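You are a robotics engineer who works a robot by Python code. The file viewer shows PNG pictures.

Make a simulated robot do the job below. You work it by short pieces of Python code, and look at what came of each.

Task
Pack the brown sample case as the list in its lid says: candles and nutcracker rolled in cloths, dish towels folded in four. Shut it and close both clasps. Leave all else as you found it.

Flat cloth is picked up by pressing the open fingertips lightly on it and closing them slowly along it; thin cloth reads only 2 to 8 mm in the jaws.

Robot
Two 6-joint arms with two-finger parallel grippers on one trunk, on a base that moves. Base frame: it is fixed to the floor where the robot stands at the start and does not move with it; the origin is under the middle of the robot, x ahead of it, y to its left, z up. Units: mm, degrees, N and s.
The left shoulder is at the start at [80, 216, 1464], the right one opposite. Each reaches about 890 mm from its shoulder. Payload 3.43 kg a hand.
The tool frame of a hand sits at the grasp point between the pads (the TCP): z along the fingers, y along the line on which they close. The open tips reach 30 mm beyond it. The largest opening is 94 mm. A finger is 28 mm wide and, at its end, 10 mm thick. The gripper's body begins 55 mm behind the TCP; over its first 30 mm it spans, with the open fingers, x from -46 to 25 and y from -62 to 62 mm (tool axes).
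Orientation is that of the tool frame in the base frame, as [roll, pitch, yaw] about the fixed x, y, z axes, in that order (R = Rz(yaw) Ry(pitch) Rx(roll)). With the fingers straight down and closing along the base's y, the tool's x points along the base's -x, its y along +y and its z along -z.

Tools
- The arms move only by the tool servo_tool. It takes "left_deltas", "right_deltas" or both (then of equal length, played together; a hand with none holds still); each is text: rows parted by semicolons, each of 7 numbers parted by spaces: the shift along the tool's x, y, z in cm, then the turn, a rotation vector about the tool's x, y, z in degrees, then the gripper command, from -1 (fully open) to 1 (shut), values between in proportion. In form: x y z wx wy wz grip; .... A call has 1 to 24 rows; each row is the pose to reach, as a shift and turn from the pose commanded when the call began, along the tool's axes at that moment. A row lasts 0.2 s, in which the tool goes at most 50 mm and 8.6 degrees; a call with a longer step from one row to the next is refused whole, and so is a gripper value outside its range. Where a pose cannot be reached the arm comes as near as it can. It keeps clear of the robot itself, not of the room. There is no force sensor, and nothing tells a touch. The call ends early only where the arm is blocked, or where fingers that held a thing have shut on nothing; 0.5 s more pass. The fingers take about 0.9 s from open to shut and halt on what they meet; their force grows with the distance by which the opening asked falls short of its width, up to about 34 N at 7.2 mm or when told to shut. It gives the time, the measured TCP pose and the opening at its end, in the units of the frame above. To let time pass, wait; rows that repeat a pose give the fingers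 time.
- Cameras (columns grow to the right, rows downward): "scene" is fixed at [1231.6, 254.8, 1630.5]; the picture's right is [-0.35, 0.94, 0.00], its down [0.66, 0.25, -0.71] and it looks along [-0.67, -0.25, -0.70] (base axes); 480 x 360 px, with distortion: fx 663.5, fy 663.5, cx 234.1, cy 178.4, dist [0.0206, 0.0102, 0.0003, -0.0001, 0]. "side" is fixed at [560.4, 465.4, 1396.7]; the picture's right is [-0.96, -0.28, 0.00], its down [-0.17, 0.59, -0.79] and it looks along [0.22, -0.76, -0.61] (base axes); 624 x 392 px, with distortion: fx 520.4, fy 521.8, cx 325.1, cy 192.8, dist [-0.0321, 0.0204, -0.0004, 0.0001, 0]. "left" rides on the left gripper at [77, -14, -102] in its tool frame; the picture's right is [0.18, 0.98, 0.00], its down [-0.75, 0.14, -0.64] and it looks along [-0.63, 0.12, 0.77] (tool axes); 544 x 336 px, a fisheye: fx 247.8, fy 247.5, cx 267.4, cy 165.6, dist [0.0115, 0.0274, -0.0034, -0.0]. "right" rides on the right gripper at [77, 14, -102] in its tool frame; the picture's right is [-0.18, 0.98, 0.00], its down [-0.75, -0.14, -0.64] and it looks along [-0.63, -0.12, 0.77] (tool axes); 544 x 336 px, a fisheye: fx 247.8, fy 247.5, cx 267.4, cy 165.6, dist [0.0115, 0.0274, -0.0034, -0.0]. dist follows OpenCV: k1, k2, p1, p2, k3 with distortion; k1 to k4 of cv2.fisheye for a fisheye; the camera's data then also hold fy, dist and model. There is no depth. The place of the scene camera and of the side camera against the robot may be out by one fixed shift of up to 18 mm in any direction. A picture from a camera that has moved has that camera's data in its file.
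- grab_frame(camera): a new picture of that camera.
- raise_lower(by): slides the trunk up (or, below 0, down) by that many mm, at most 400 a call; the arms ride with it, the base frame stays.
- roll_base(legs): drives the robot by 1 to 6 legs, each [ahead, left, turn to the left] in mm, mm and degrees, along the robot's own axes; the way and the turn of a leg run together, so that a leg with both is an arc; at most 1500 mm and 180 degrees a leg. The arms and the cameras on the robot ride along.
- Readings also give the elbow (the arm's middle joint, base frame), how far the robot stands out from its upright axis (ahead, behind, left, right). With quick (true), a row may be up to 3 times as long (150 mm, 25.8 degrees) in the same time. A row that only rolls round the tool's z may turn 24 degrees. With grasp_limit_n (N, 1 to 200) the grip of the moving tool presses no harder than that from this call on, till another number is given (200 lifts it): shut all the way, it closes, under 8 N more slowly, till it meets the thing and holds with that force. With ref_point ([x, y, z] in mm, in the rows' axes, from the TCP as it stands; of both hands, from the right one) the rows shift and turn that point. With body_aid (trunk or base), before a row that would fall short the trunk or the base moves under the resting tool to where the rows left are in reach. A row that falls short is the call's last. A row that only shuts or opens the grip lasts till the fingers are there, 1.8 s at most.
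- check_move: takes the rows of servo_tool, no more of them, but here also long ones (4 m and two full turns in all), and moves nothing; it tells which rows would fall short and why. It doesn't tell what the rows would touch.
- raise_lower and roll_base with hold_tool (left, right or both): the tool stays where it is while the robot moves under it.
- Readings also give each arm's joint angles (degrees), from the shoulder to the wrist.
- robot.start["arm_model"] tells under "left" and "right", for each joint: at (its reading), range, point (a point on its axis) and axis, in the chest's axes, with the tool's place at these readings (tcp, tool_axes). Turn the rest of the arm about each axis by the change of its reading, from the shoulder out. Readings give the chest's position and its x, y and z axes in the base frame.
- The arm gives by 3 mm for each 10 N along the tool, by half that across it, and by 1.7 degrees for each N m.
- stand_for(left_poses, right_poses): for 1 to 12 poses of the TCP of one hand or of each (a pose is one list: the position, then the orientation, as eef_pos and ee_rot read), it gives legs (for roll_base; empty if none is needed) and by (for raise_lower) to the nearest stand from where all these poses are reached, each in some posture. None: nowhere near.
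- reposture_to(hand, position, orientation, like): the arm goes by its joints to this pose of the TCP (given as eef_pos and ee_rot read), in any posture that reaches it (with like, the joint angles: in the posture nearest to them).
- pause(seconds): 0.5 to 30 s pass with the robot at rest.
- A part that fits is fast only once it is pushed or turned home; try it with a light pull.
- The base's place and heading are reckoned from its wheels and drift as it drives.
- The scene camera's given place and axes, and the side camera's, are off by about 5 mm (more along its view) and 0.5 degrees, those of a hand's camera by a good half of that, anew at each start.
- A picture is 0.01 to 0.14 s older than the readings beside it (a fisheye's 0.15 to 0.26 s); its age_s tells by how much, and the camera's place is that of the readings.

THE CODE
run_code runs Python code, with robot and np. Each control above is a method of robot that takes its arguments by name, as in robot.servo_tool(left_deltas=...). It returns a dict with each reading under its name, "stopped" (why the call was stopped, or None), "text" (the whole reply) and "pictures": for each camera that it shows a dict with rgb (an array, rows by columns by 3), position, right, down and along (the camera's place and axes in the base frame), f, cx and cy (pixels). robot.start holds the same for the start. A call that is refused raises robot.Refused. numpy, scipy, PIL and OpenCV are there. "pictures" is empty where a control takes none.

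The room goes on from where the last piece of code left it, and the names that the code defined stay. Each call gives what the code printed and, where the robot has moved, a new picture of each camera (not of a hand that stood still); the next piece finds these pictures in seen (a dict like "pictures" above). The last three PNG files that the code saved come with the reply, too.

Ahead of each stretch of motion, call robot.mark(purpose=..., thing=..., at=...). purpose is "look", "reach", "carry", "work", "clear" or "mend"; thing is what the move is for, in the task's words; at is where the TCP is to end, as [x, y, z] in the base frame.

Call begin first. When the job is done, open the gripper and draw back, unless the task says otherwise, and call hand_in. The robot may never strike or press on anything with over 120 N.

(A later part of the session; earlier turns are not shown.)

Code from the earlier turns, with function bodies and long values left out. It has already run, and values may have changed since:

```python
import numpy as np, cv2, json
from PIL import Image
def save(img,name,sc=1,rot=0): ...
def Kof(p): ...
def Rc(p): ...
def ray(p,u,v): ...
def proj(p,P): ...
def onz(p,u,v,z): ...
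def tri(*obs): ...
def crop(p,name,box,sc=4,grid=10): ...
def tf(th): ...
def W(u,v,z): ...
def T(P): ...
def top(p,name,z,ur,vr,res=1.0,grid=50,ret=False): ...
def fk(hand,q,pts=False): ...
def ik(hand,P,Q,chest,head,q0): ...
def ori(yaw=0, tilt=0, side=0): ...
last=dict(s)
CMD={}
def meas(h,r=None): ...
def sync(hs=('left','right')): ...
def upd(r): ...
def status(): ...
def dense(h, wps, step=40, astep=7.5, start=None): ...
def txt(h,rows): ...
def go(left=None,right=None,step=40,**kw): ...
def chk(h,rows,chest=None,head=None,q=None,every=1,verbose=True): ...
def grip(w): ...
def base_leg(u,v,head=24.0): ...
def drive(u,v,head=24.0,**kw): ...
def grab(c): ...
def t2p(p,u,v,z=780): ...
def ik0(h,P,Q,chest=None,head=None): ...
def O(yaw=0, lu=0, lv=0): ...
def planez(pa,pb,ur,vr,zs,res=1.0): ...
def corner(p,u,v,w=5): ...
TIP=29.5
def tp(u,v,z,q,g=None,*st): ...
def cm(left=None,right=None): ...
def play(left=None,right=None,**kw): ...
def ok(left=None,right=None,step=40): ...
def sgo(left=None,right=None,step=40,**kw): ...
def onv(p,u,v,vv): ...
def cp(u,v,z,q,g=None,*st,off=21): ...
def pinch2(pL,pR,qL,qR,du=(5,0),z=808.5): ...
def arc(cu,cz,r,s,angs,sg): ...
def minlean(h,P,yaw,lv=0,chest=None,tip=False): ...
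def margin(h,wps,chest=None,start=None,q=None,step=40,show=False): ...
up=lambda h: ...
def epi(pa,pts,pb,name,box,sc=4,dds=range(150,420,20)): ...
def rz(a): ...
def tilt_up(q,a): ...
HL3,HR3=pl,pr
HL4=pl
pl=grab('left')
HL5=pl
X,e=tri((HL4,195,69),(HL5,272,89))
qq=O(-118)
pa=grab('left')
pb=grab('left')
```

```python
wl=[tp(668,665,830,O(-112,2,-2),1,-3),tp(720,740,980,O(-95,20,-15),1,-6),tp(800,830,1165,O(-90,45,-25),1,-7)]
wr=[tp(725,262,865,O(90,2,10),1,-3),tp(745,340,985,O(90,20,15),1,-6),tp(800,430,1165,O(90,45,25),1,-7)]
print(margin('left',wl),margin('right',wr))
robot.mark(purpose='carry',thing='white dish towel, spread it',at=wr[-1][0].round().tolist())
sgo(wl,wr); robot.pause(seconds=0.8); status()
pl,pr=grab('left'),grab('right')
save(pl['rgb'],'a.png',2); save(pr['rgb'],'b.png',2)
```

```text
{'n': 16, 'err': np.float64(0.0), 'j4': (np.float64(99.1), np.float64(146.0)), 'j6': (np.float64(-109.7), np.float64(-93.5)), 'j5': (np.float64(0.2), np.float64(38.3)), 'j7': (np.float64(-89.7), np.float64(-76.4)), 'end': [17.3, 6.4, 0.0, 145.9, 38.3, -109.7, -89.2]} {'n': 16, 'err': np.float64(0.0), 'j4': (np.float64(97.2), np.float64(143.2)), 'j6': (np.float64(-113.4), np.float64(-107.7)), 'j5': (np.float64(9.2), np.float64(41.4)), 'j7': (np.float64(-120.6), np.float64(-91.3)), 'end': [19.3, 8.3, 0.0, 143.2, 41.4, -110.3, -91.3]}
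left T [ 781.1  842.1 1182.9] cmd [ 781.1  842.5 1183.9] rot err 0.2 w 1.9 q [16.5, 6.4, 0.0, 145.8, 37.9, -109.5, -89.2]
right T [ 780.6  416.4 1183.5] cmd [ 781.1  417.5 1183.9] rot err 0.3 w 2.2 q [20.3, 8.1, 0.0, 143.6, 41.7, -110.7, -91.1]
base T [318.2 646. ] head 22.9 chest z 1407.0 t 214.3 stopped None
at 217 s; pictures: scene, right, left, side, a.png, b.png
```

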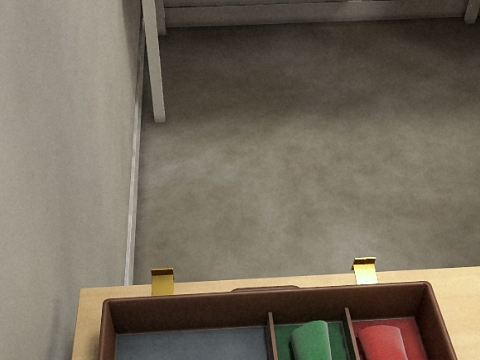

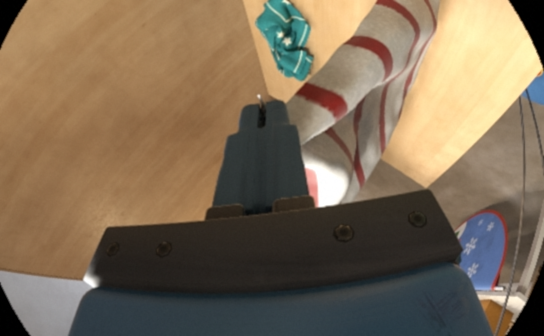

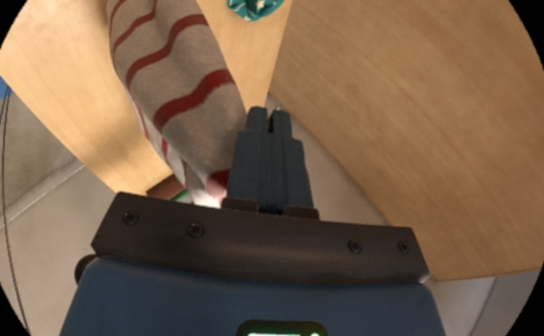

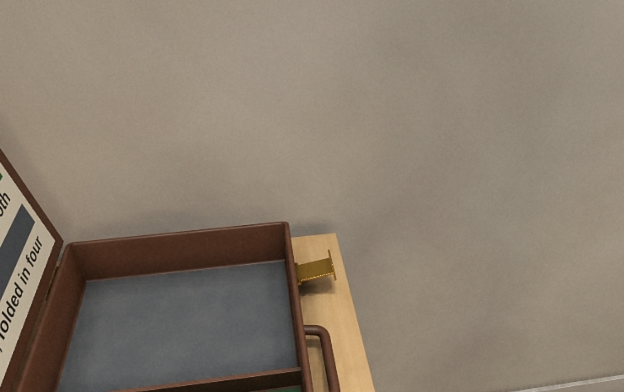

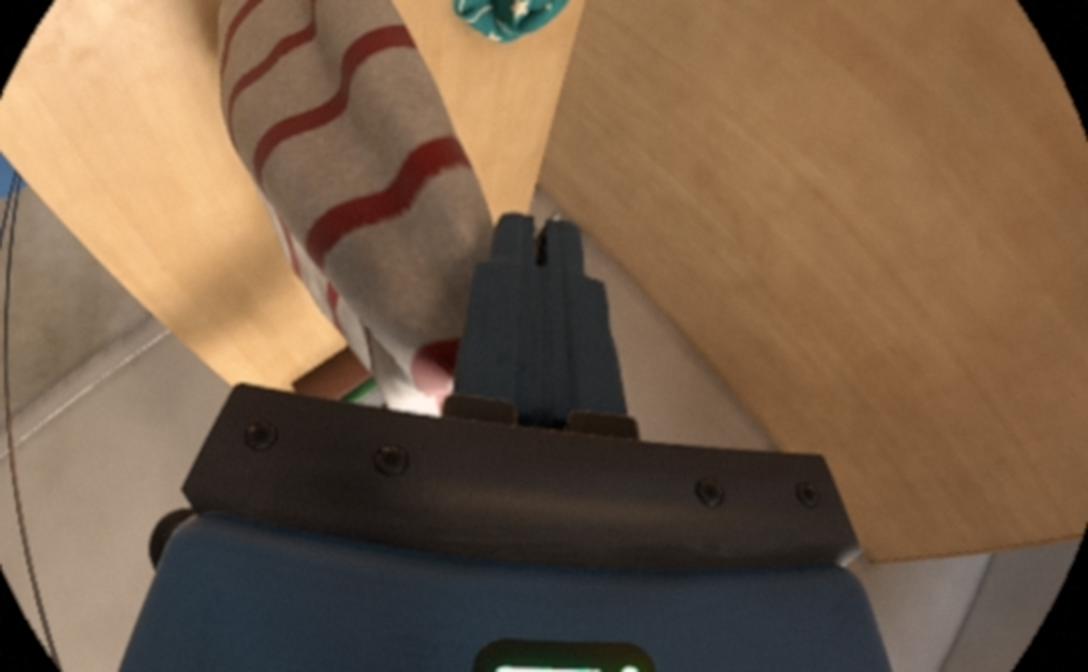

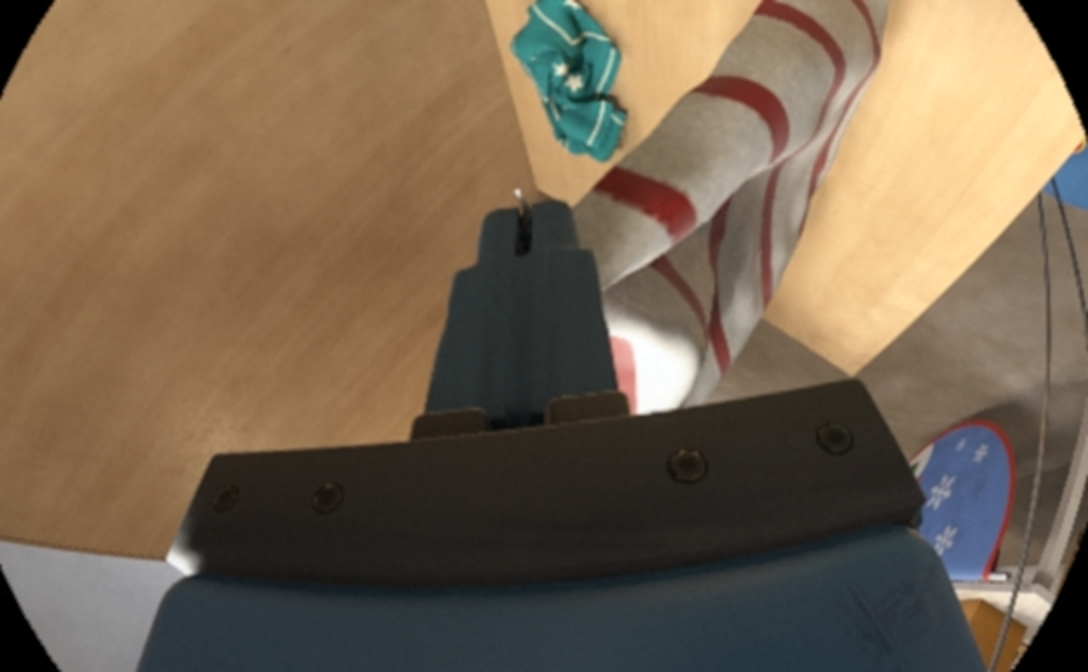

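```python
A=np.array([768.5,519,1335])
for px in [(243,76),(277,8),(187,61)]:
  for dd in (300,340,380,420):
    X=T(HL3['position']+ray(HL3,*px)*dd); print(px,dd,X.round(0),np.linalg.norm(X-A).round())
```

```text
(243, 76) 300 [766. 621. 896.] 451.0
(243, 76) 340 [764. 581. 894.] 445.0
(243, 76) 380 [763. 541. 893.] 443.0
(243, 76) 420 [762. 501. 891.] 444.0
(277, 8) 300 [790. 637. 811.] 537.0
(277, 8) 340 [792. 599. 798.] 543.0
(277, 8) 380 [794. 561. 786.] 552.0
(277, 8) 420 [796. 524. 773.] 563.0
(187, 61) 300 [699. 632. 887.] 467.0
(187, 61) 340 [688. 593. 884.] 464.0
(187, 61) 380 [678. 554. 881.] 464.0
(187, 61) 420 [668. 516. 879.] 467.0
at 217 s; pictures: none, as the robot has not moved
```

```python
def tips():
    return [T(meas(h)[0]+TIP*meas(h)[1][:,2]) for h in('left','right')]
def ctips():
    return [T(CMD[h][0]+TIP*CMD[h][1][:,2]) for h in('left','right')]
def gap(): a,b=tips(); c,d=ctips(); return round(float(np.linalg.norm(a-b)),1),round(float(np.linalg.norm(c-d)),1)
print(gap())
robot.mark(purpose='work',thing='white dish towel, stretch its edge',at=W(781,404,1184).round().tolist())
sgo([tp(800,843,1165,O(-90,45,-25),1,-3)],[tp(800,417,1165,O(90,45,25),1,-3)]); print(gap(),last['left_width'],last['right_width'])
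pl,pr=grab('left'),grab('right')
```

```text
(400.8, 400.0)
(425.5, 426.0) 1.9 2.2
at 220 s; pictures: scene, right, left, side
```

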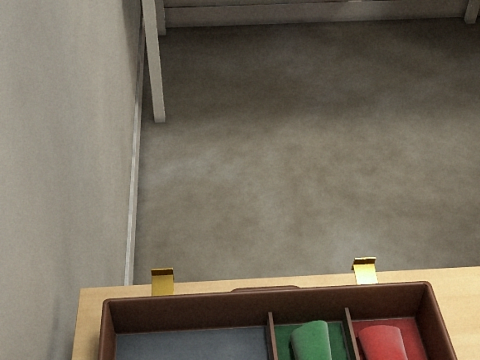

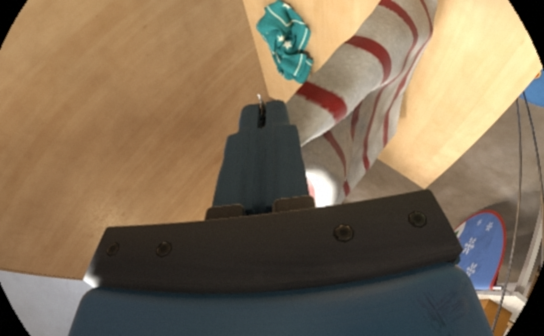

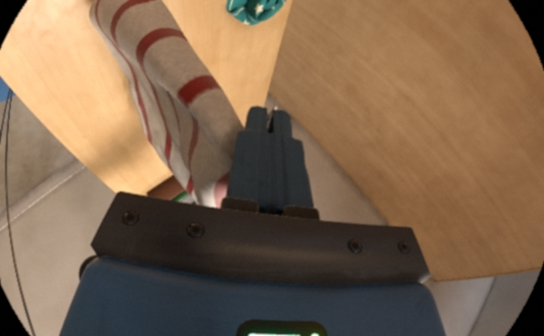

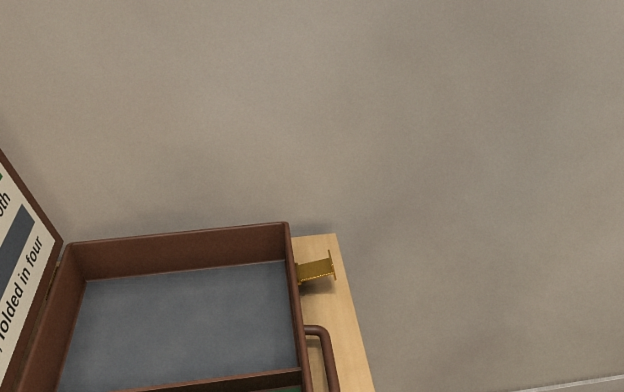

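```python
vL,vR=843,417
pp=[(900,1150,36,18),(962,1118,26,10),(915,1088,24,8),(850,1040,20,6),(775,970,14,4),(700,895,8,2),(632,830,6,0)]
wl=[tp(u,vL,z,O(-90,l,-m),1,28) for u,z,l,m in pp]; wr=[tp(u,vR,z,O(90,l,m),1,28) for u,z,l,m in pp]
print(margin('left',wl),margin('right',wr))
robot.mark(purpose='work',thing='white dish towel, lay it flat',at=wr[-1][0].round().tolist())
sgo(wl,wr); print(gap(),last['left_width'],last['right_width'])
pl,pr=grab('left'),grab('right')
top(pl,'a.png',785,(580,1030),(600,950),0.5,25); top(pr,'b.png',785,(580,1030),(320,670),0.5,25)
```

```text
{'n': 24, 'err': np.float64(0.0), 'j4': (np.float64(106.9), np.float64(141.0)), 'j6': (np.float64(-114.8), np.float64(-91.0)), 'j5': (np.float64(-0.4), np.float64(36.1)), 'j7': (np.float64(-89.3), np.float64(-86.0)), 'end': [-3.0, -24.2, 0.0, 121.2, -0.4, -91.0, -86.0]} {'n': 24, 'err': np.float64(0.0), 'j4': (np.float64(104.6), np.float64(138.2)), 'j6': (np.float64(-114.5), np.float64(-91.4)), 'j5': (np.float64(0.3), np.float64(38.7)), 'j7': (np.float64(-93.1), np.float64(-90.3)), 'end': [1.4, -22.9, 0.0, 120.3, 0.3, -91.4, -92.5]}
(424.8, 426.0) 1.9 2.2
at 227 s; pictures: scene, right, left, side, a.png, b.png
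```

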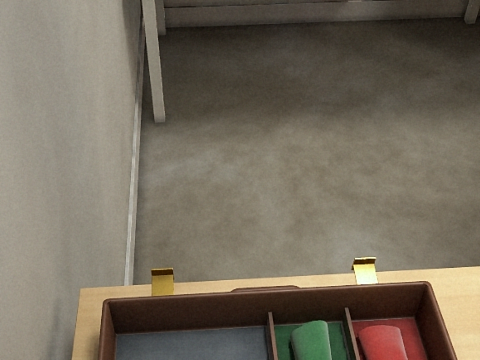

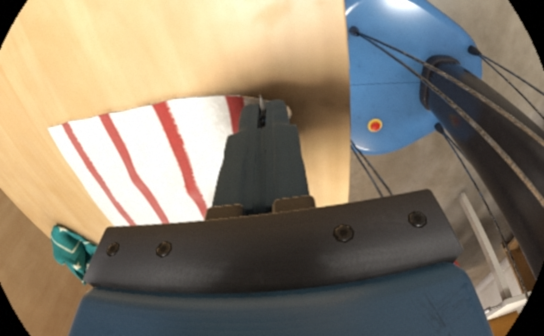

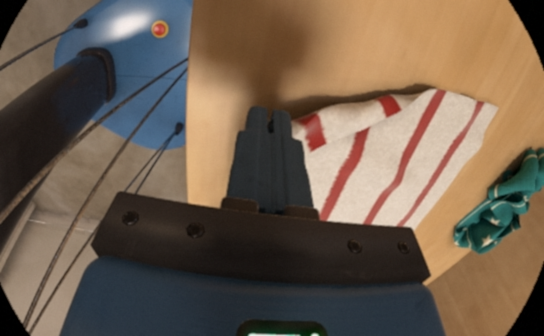

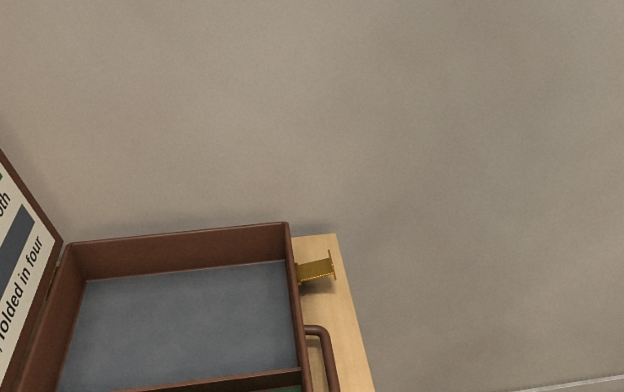

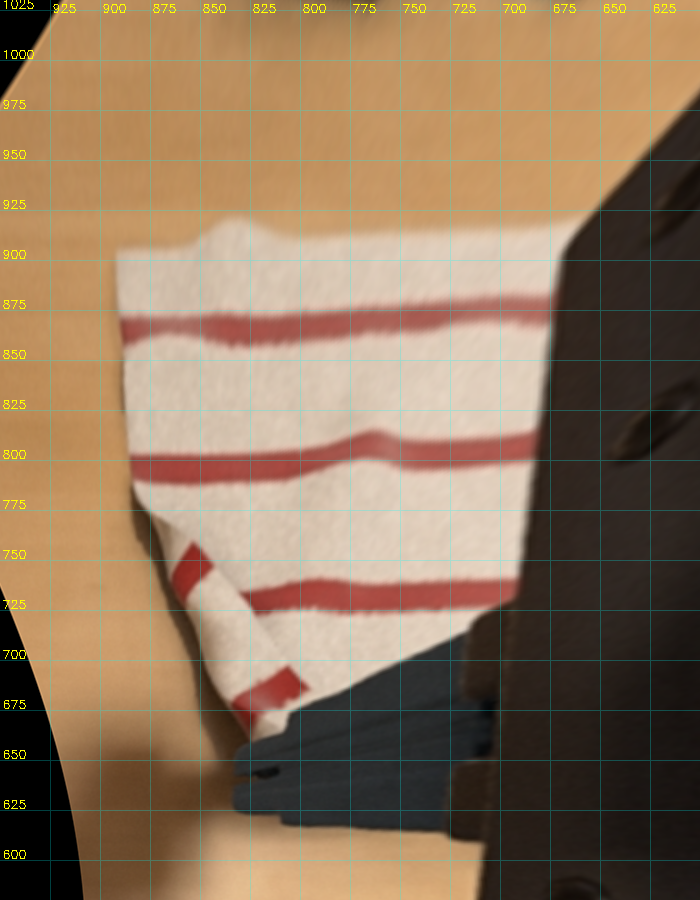

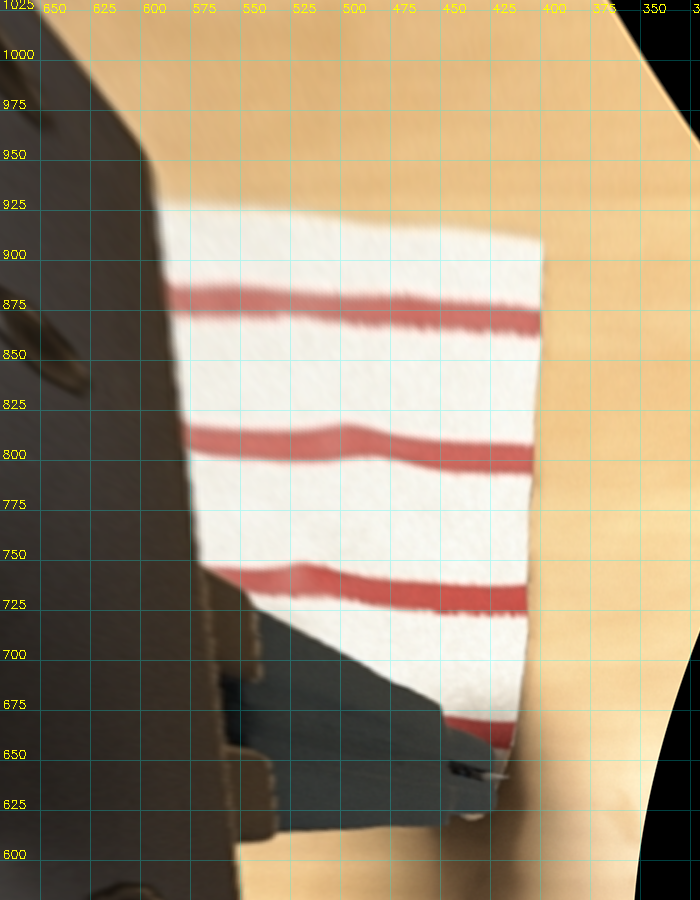

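```python
crop(pl,'c.png',(220,60,460,230),4)
robot.mark(purpose='mend',thing='white dish towel, curled left corner',at=W(603,846,820).round().tolist())
wl=[tp(606,845,800,O(-90,2,0),1,15),tp(602,845,789,O(-90,0,0),1,10),(None,None,grip(30),-1),tp(604,850,815,O(-90,2,0),grip(40),15),tp(620,850,870,O(-90,4,0),grip(70),25)]
wr=[tp(606,418,800,O(90,2,0),1,15),tp(602,418,792,O(90,0,0),1,10)]
sgo(wl,wr); status()
pl=grab('left'); top(pl,'a.png',788,(550,850),(700,950),0.3,25); crop(pl,'b.png',(180,0,460,230),3.5)
```

```text
left T [617.9 850.1 898.8] cmd [617.9 850.  899.4] rot err 0.4 w 70.0 q [-1.6, -24.0, 0.0, 128.3, -0.1, -100.6, -87.6]
right T [601.6 418.9 821.1] cmd [602.  418.  821.5] rot err 0.4 w 2.2 q [1.9, -23.8, 0.0, 114.3, 0.3, -90.6, -92.3]
base T [318.2 646. ] head 22.9 chest z 1407.0 t 229.6 stopped None
at 230 s; pictures: scene, right, left, side, c.png, a.png, b.png
```

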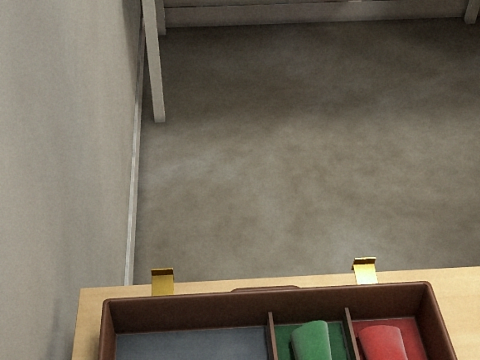

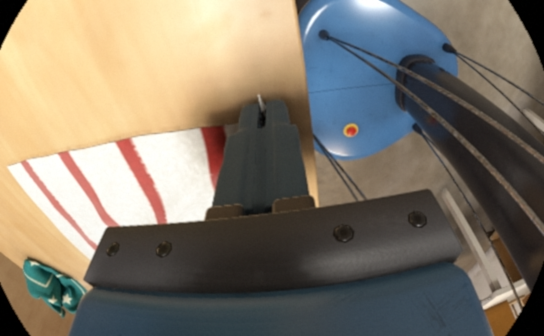

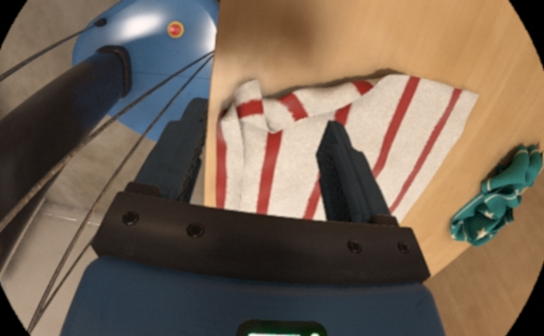

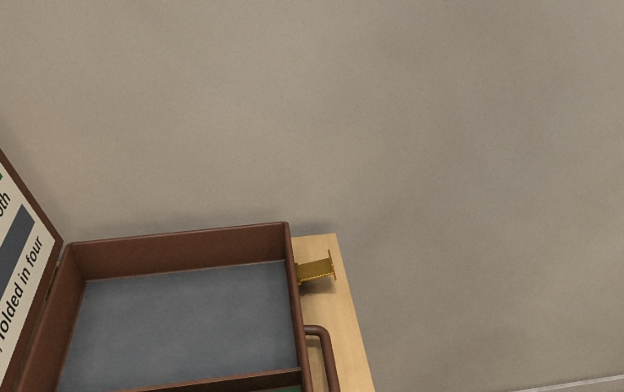

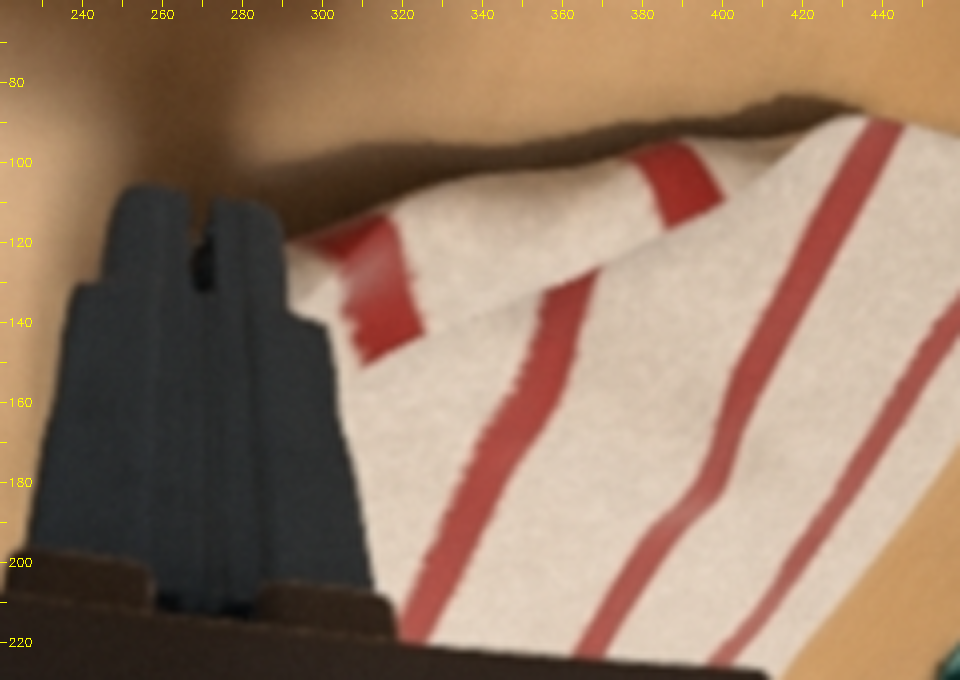

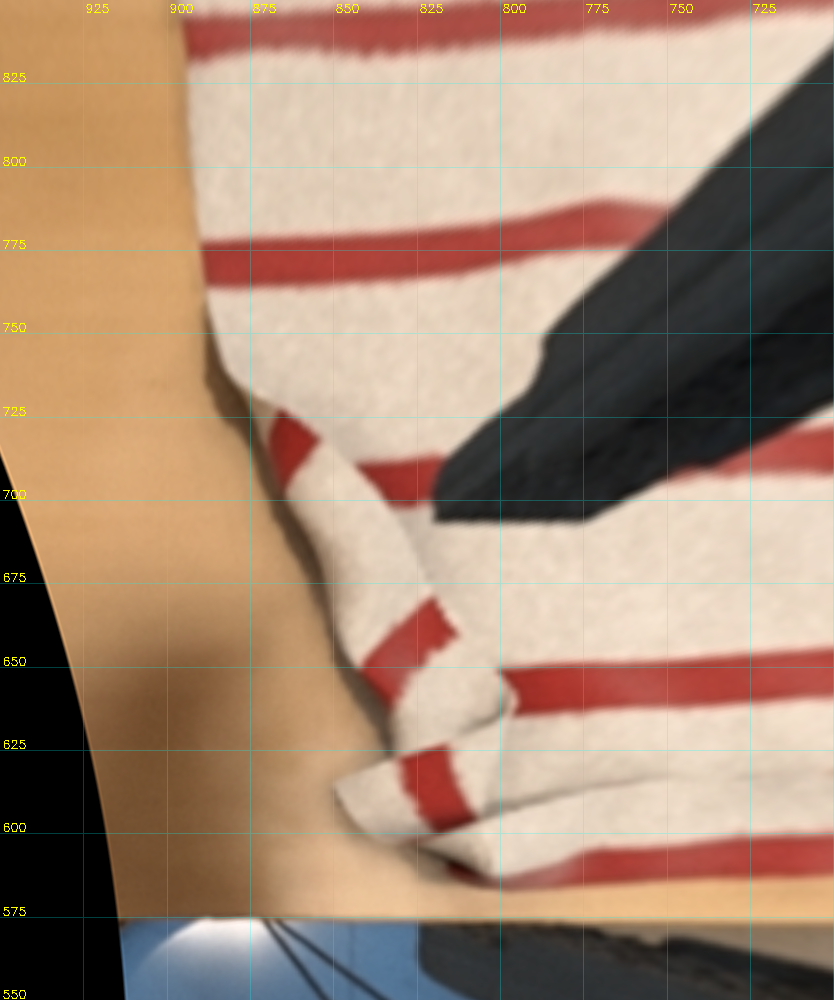

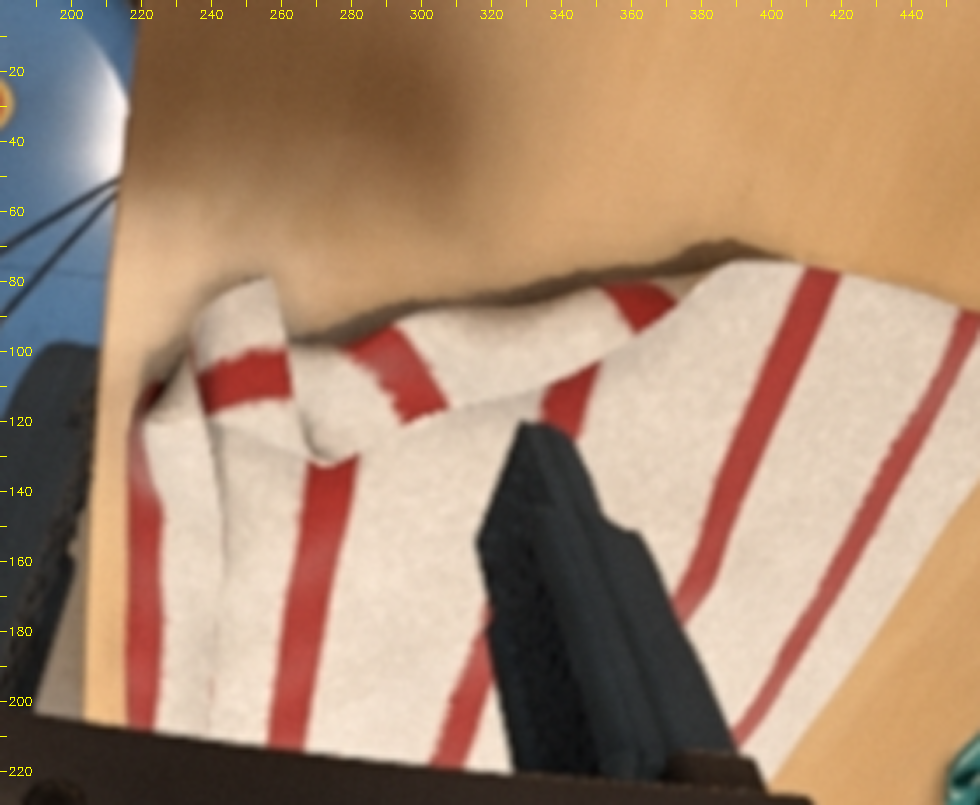

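```python
q=ori(-100,12)
robot.mark(purpose='mend',thing='white dish towel, pull out its left corner',at=W(572,885,822).round().tolist())
sgo(left=[tp(611,843,815,q,grip(32),25),(None,None,None,-1),tp(610,839,792,q,grip(32),10)])
pa=grab('left'); top(pa,'a.png',790,(560,680),(780,900),0.15,25)
```

```text
at 231 s; pictures: scene, left, side, a.png
```

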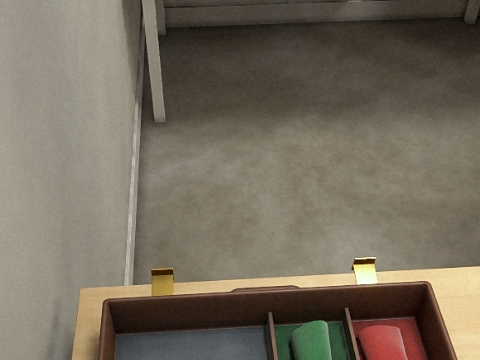

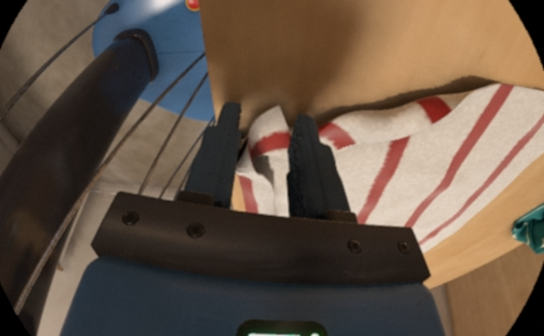

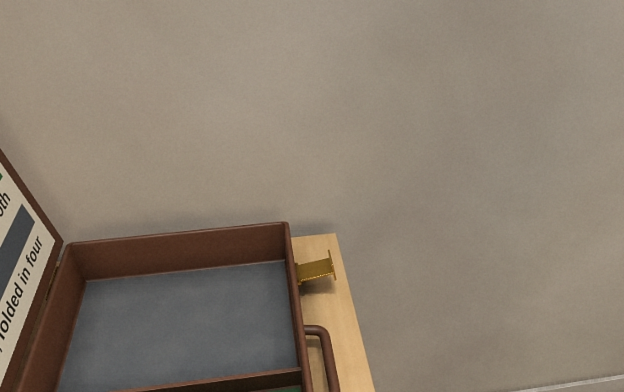

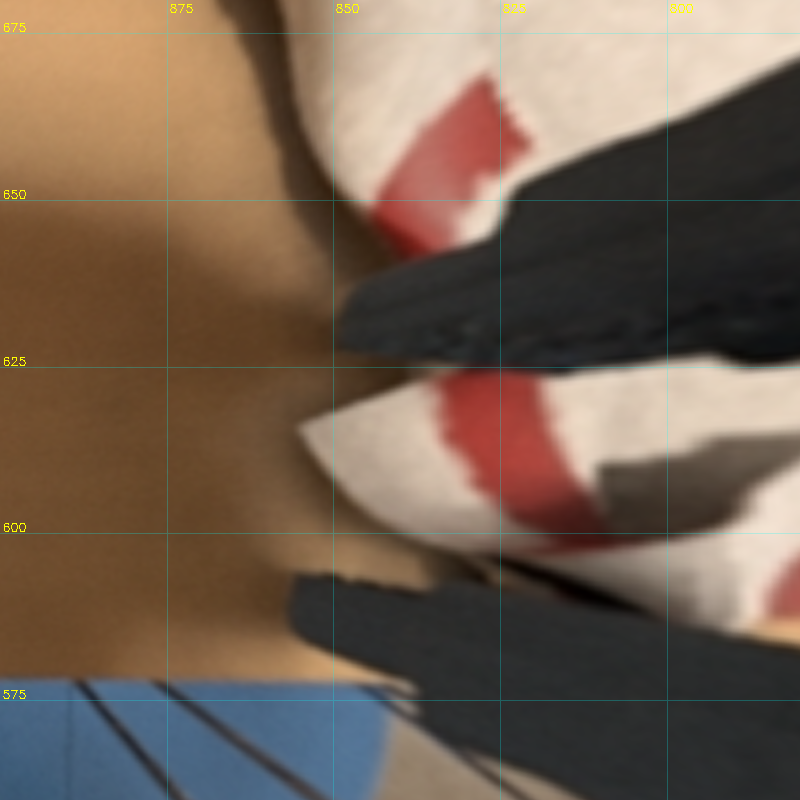

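```python
sgo(left=[tp(612,845,788,q,grip(32),5),tp(612,845,783,q,grip(32),5),(None,None,1,-5),(None,None,1,-1)]); status()
pa=grab('left')
if last['left_width']>1:
    wl=[tp(606,852,798,ori(-92,10),1,-2),tp(580,872,806,ori(-70,8),1,-4),tp(563,880,800,ori(-55,6),1,-3)]
    wr=[(None,None,1,-2),tp(585,418,800,O(80,0),1,-4),tp(566,418,798,O(62,0),1,-3)]
    sgo(wl,wr); print(gap(),last['left_width'],last['right_width'])
pl,pr=grab('left'),grab('right')
top(pl,'a.png',785,(520,920),(620,950),0.45,25); top(pr,'b.png',785,(520,920),(340,670),0.45,25)
```

```text
left T [612.7 851.2 812.3] cmd [613.1 851.  811.9] rot err 0.4 w 1.8 q [9.5, -21.0, 0.0, 110.1, 11.1, -92.8, -108.4]
right T [601.3 418.8 821.2] cmd [602.  418.  821.5] rot err 0.4 w 2.2 q [1.9, -23.8, 0.0, 114.3, 0.3, -90.6, -92.3]
base T [318.2 646. ] head 22.9 chest z 1407.0 t 234.6 stopped None
(458.3, 462.0) 1.8 2.2
at 237 s; pictures: scene, right, left, side, a.png, b.png
```

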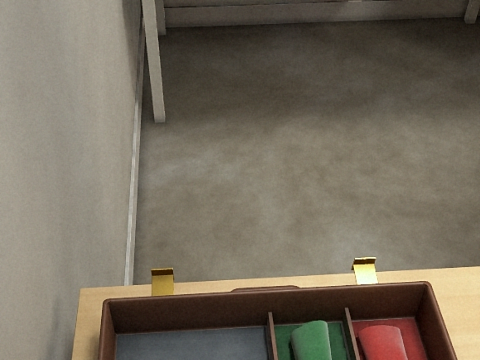

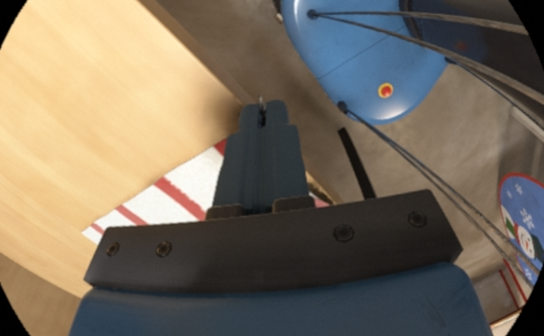

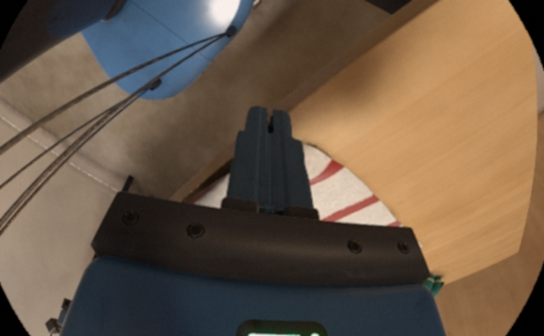

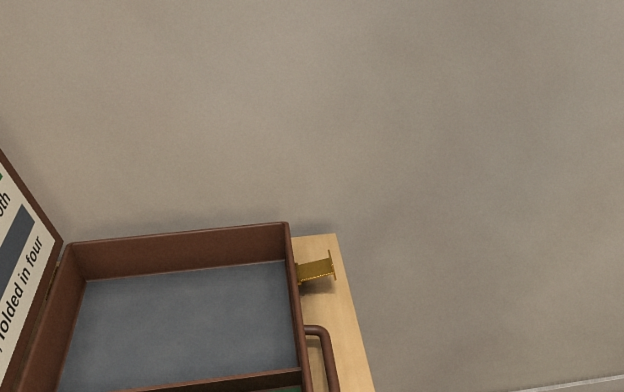

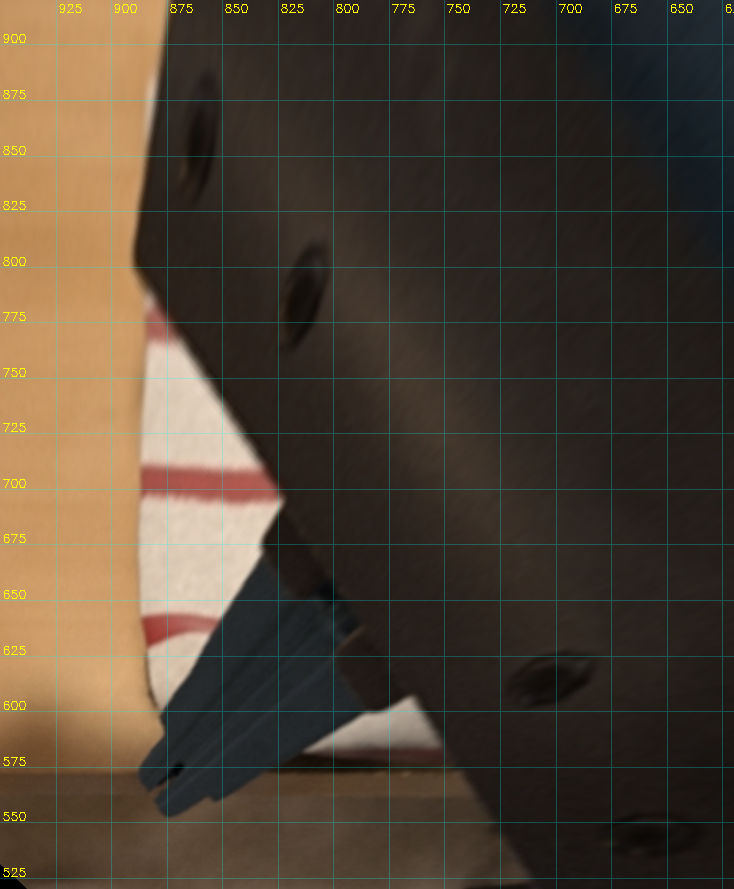

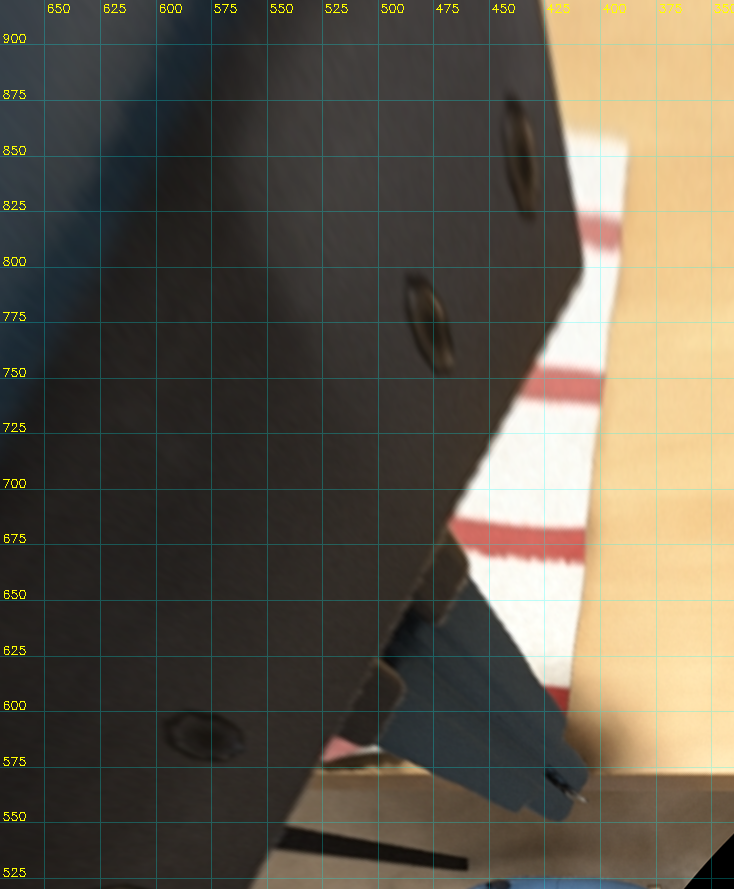

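```python
robot.mark(purpose='clear',thing='white dish towel corners',at=W(690,440,950).round().tolist())
wl=[tp(560,874,792,ori(-55,6),1,-1),(None,None,grip(30),-1),tp(560,884,830,ori(-62,6),grip(50),-2),tp(670,860,930,O(-90,10,0),-1,30)]
wr=[tp(562,420,792,O(62,0),1,-1),(None,None,grip(30),-1),tp(560,412,830,O(68,3),grip(50),-2),tp(660,420,930,O(90,10,0),-1,30)]
sgo(wl,wr)
pl,pr=grab('left'),grab('right')
top(pl,'a.png',785,(520,920),(600,950),0.42,25); top(pr,'b.png',785,(520,920),(340,690),0.42,25)
```

```text
9 rows; left hand would fall short: row 3, 4 (row 3: the arm would meet the robot's body; short by 4.0 mm and 1.0 degrees; another posture of the arm reaches the last pose; with body_aid the robot looks for a place from which the rows are in reach)
Traceback (most recent call last):
  File "code87", line 5, in <module>
    sgo(wl,wr)
    ~~~^^^^^^^
  File "code30", line 25, in sgo
    if not ok(left,right,step): raise RuntimeError('not in reach; nothing moved')
                                ^^^^^^^^^^^^^^^^^^^^^^^^^^^^^^^^^^^^^^^^^^^^^^^^^
RuntimeError: not in reach; nothing moved
at 237 s; pictures: scene, side
```

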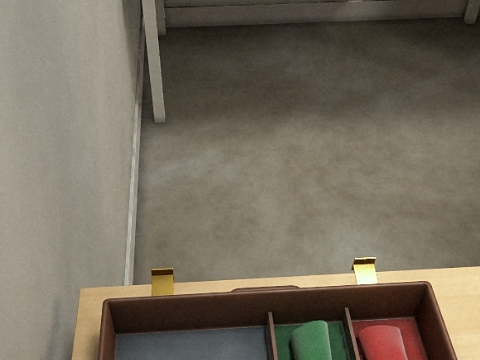

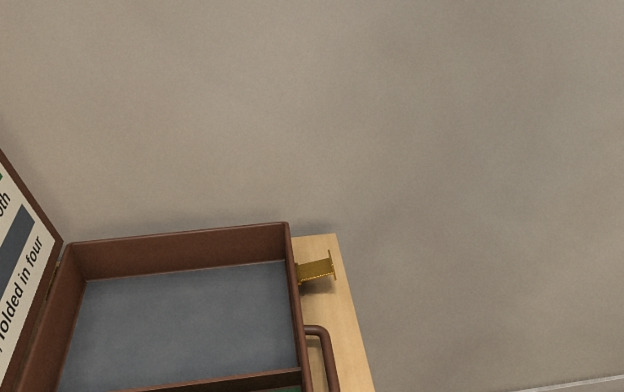

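```python
wl=[tp(564,874,796,ori(-58,4),1,-1),(None,None,grip(30),-1),tp(568,890,830,ori(-72,2),grip(50),-2),tp(670,860,930,O(-90,10,0),-1,30)]
wr=[tp(566,420,794,O(62,0),1,-1),(None,None,grip(30),-1),tp(568,408,830,O(72,0),grip(50),-2),tp(660,420,930,O(90,10,0),-1,30)]
sgo(wl,wr)
pl,pr=grab('left'),grab('right')
top(pl,'a.png',785,(520,920),(600,950),0.42,25); top(pr,'b.png',785,(520,920),(340,690),0.42,25)
```

```text
at 240 s; pictures: scene, right, left, side, a.png, b.png
```

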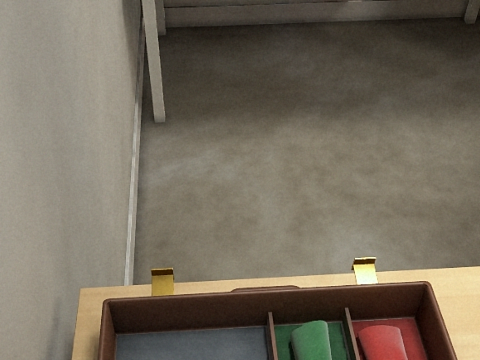

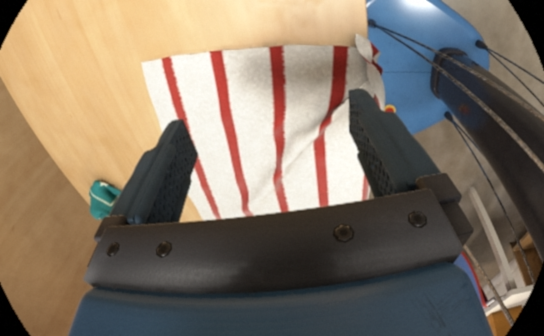

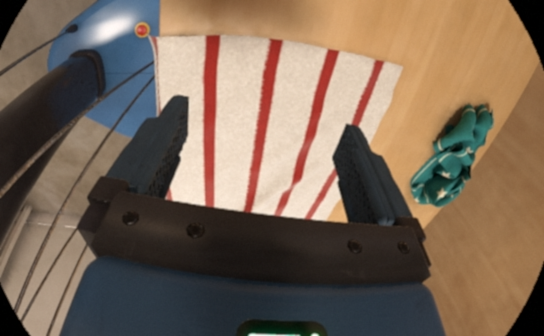

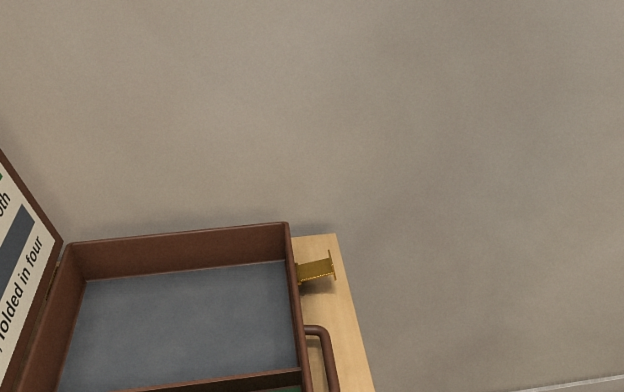

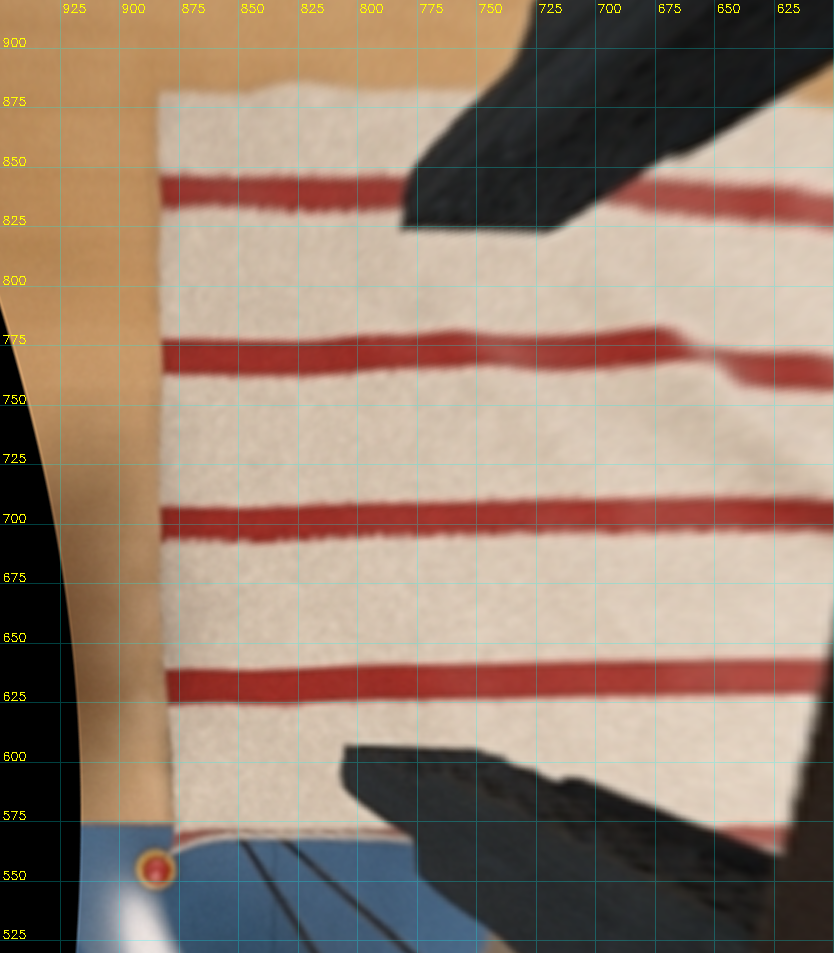

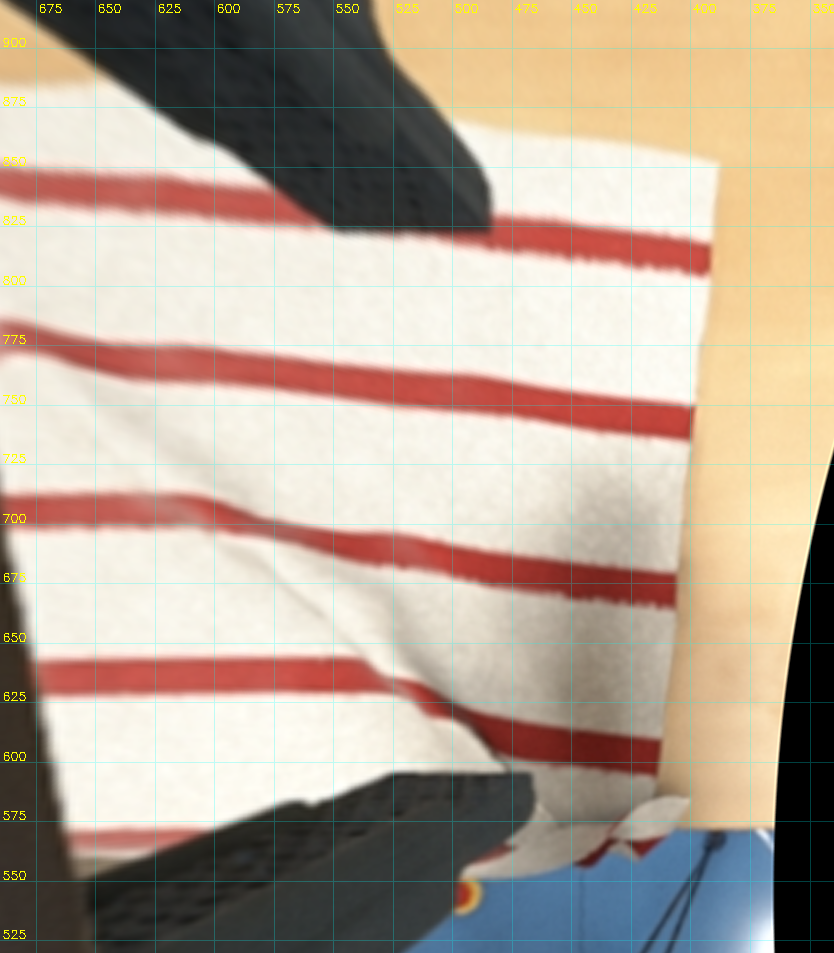

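```python
robot.mark(purpose='reach',thing='white dish towel, middle of its ends',at=W(683,429,812).round().tolist())
sgo([(W(708,859,840),O(-90),grip(40),35)],[(W(683,429,840),O(83),grip(40),35)])
pl,pr=grab('left'),grab('right')
top(pl,'a.png',785,(600,820),(760,930),0.3,25); top(pr,'b.png',785,(570,790),(360,530),0.3,25)
```

```text
at 241 s; pictures: scene, right, left, side, a.png, b.png
```

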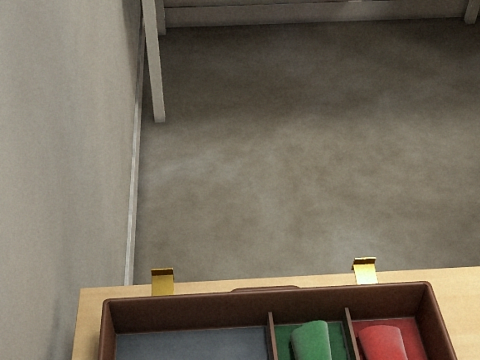

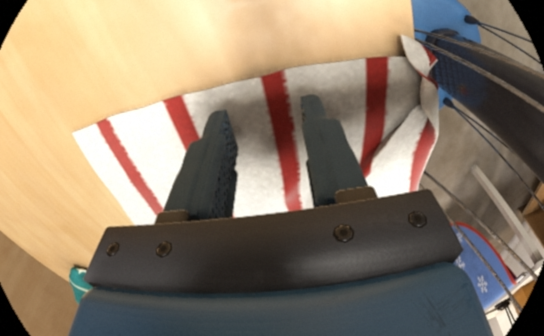

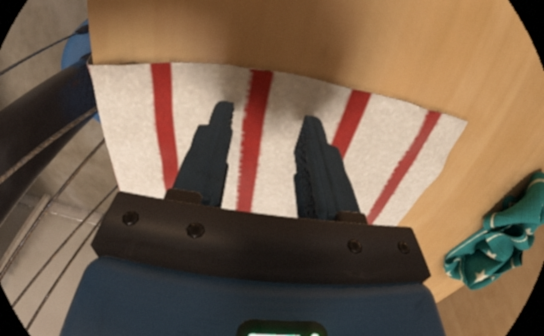

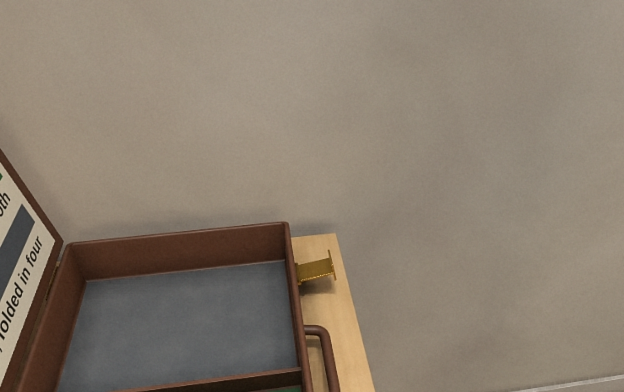

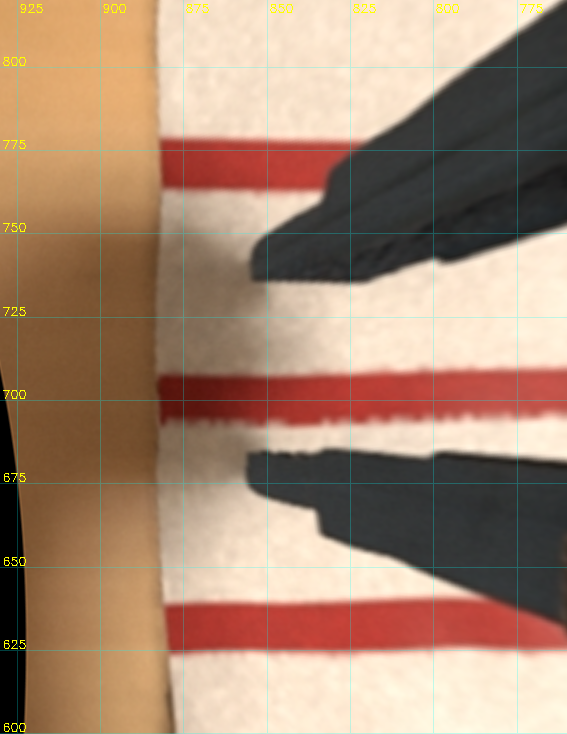

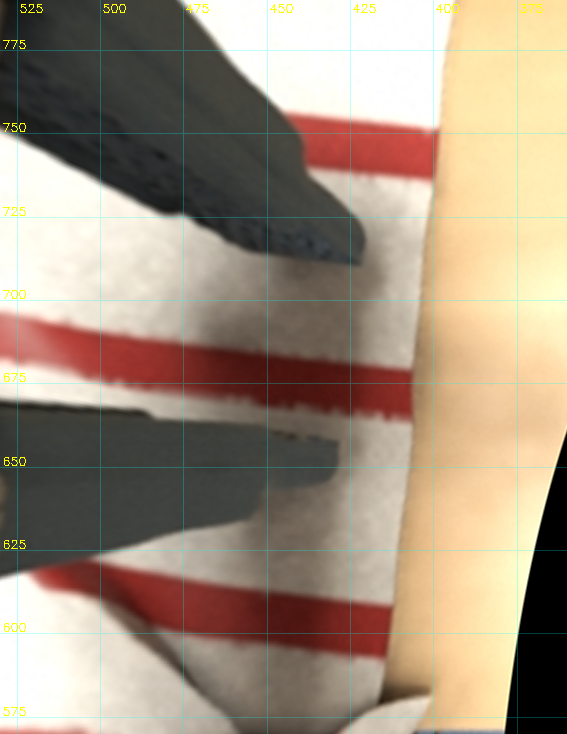

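```python
robot.mark(purpose='work',thing='white dish towel, first fold',at=W(683,429,809).round().tolist())
pinch2((708.5,859),(683,429),O(-90),O(83),du=(0,0),z=809); status()
assert min(last['left_width'],last['right_width'])>1
wl=[tp(706,860,820,O(-90,0),1,-2),tp(690,864,900,O(-90,5),1,-3),tp(680,866,985,O(-90,18),1,-3)]
wr=[tp(686,428,820,O(85,0),1,-2),tp(686,425,900,O(90,5),1,-3),tp(680,423,985,O(90,18),1,-3)]
sgo(wl,wr); robot.pause(seconds=0.5); print(gap())
pl,pr=grab('left'),grab('right')
crop(pl,'a.png',(40,0,400,230),3); crop(pr,'b.png',(150,0,510,230),3)
```

```text
left T [709.6 855.  811.8] cmd [708.5 859.  809. ] rot err 1.3 w 2.4 q [-0.1, -7.3, 0.0, 99.3, -0.2, -92.1, -90.6]
right T [683.1 429.7 811.5] cmd [683. 429. 809.] rot err 0.4 w 2.5 q [-1.2, -10.9, 0.0, 102.5, -0.1, -91.4, -82.1]
base T [318.2 646. ] head 22.9 chest z 1407.0 t 246.8 stopped None
(439.7, 443.0)
at 252 s; pictures: scene, right, left, side, a.png, b.png
```

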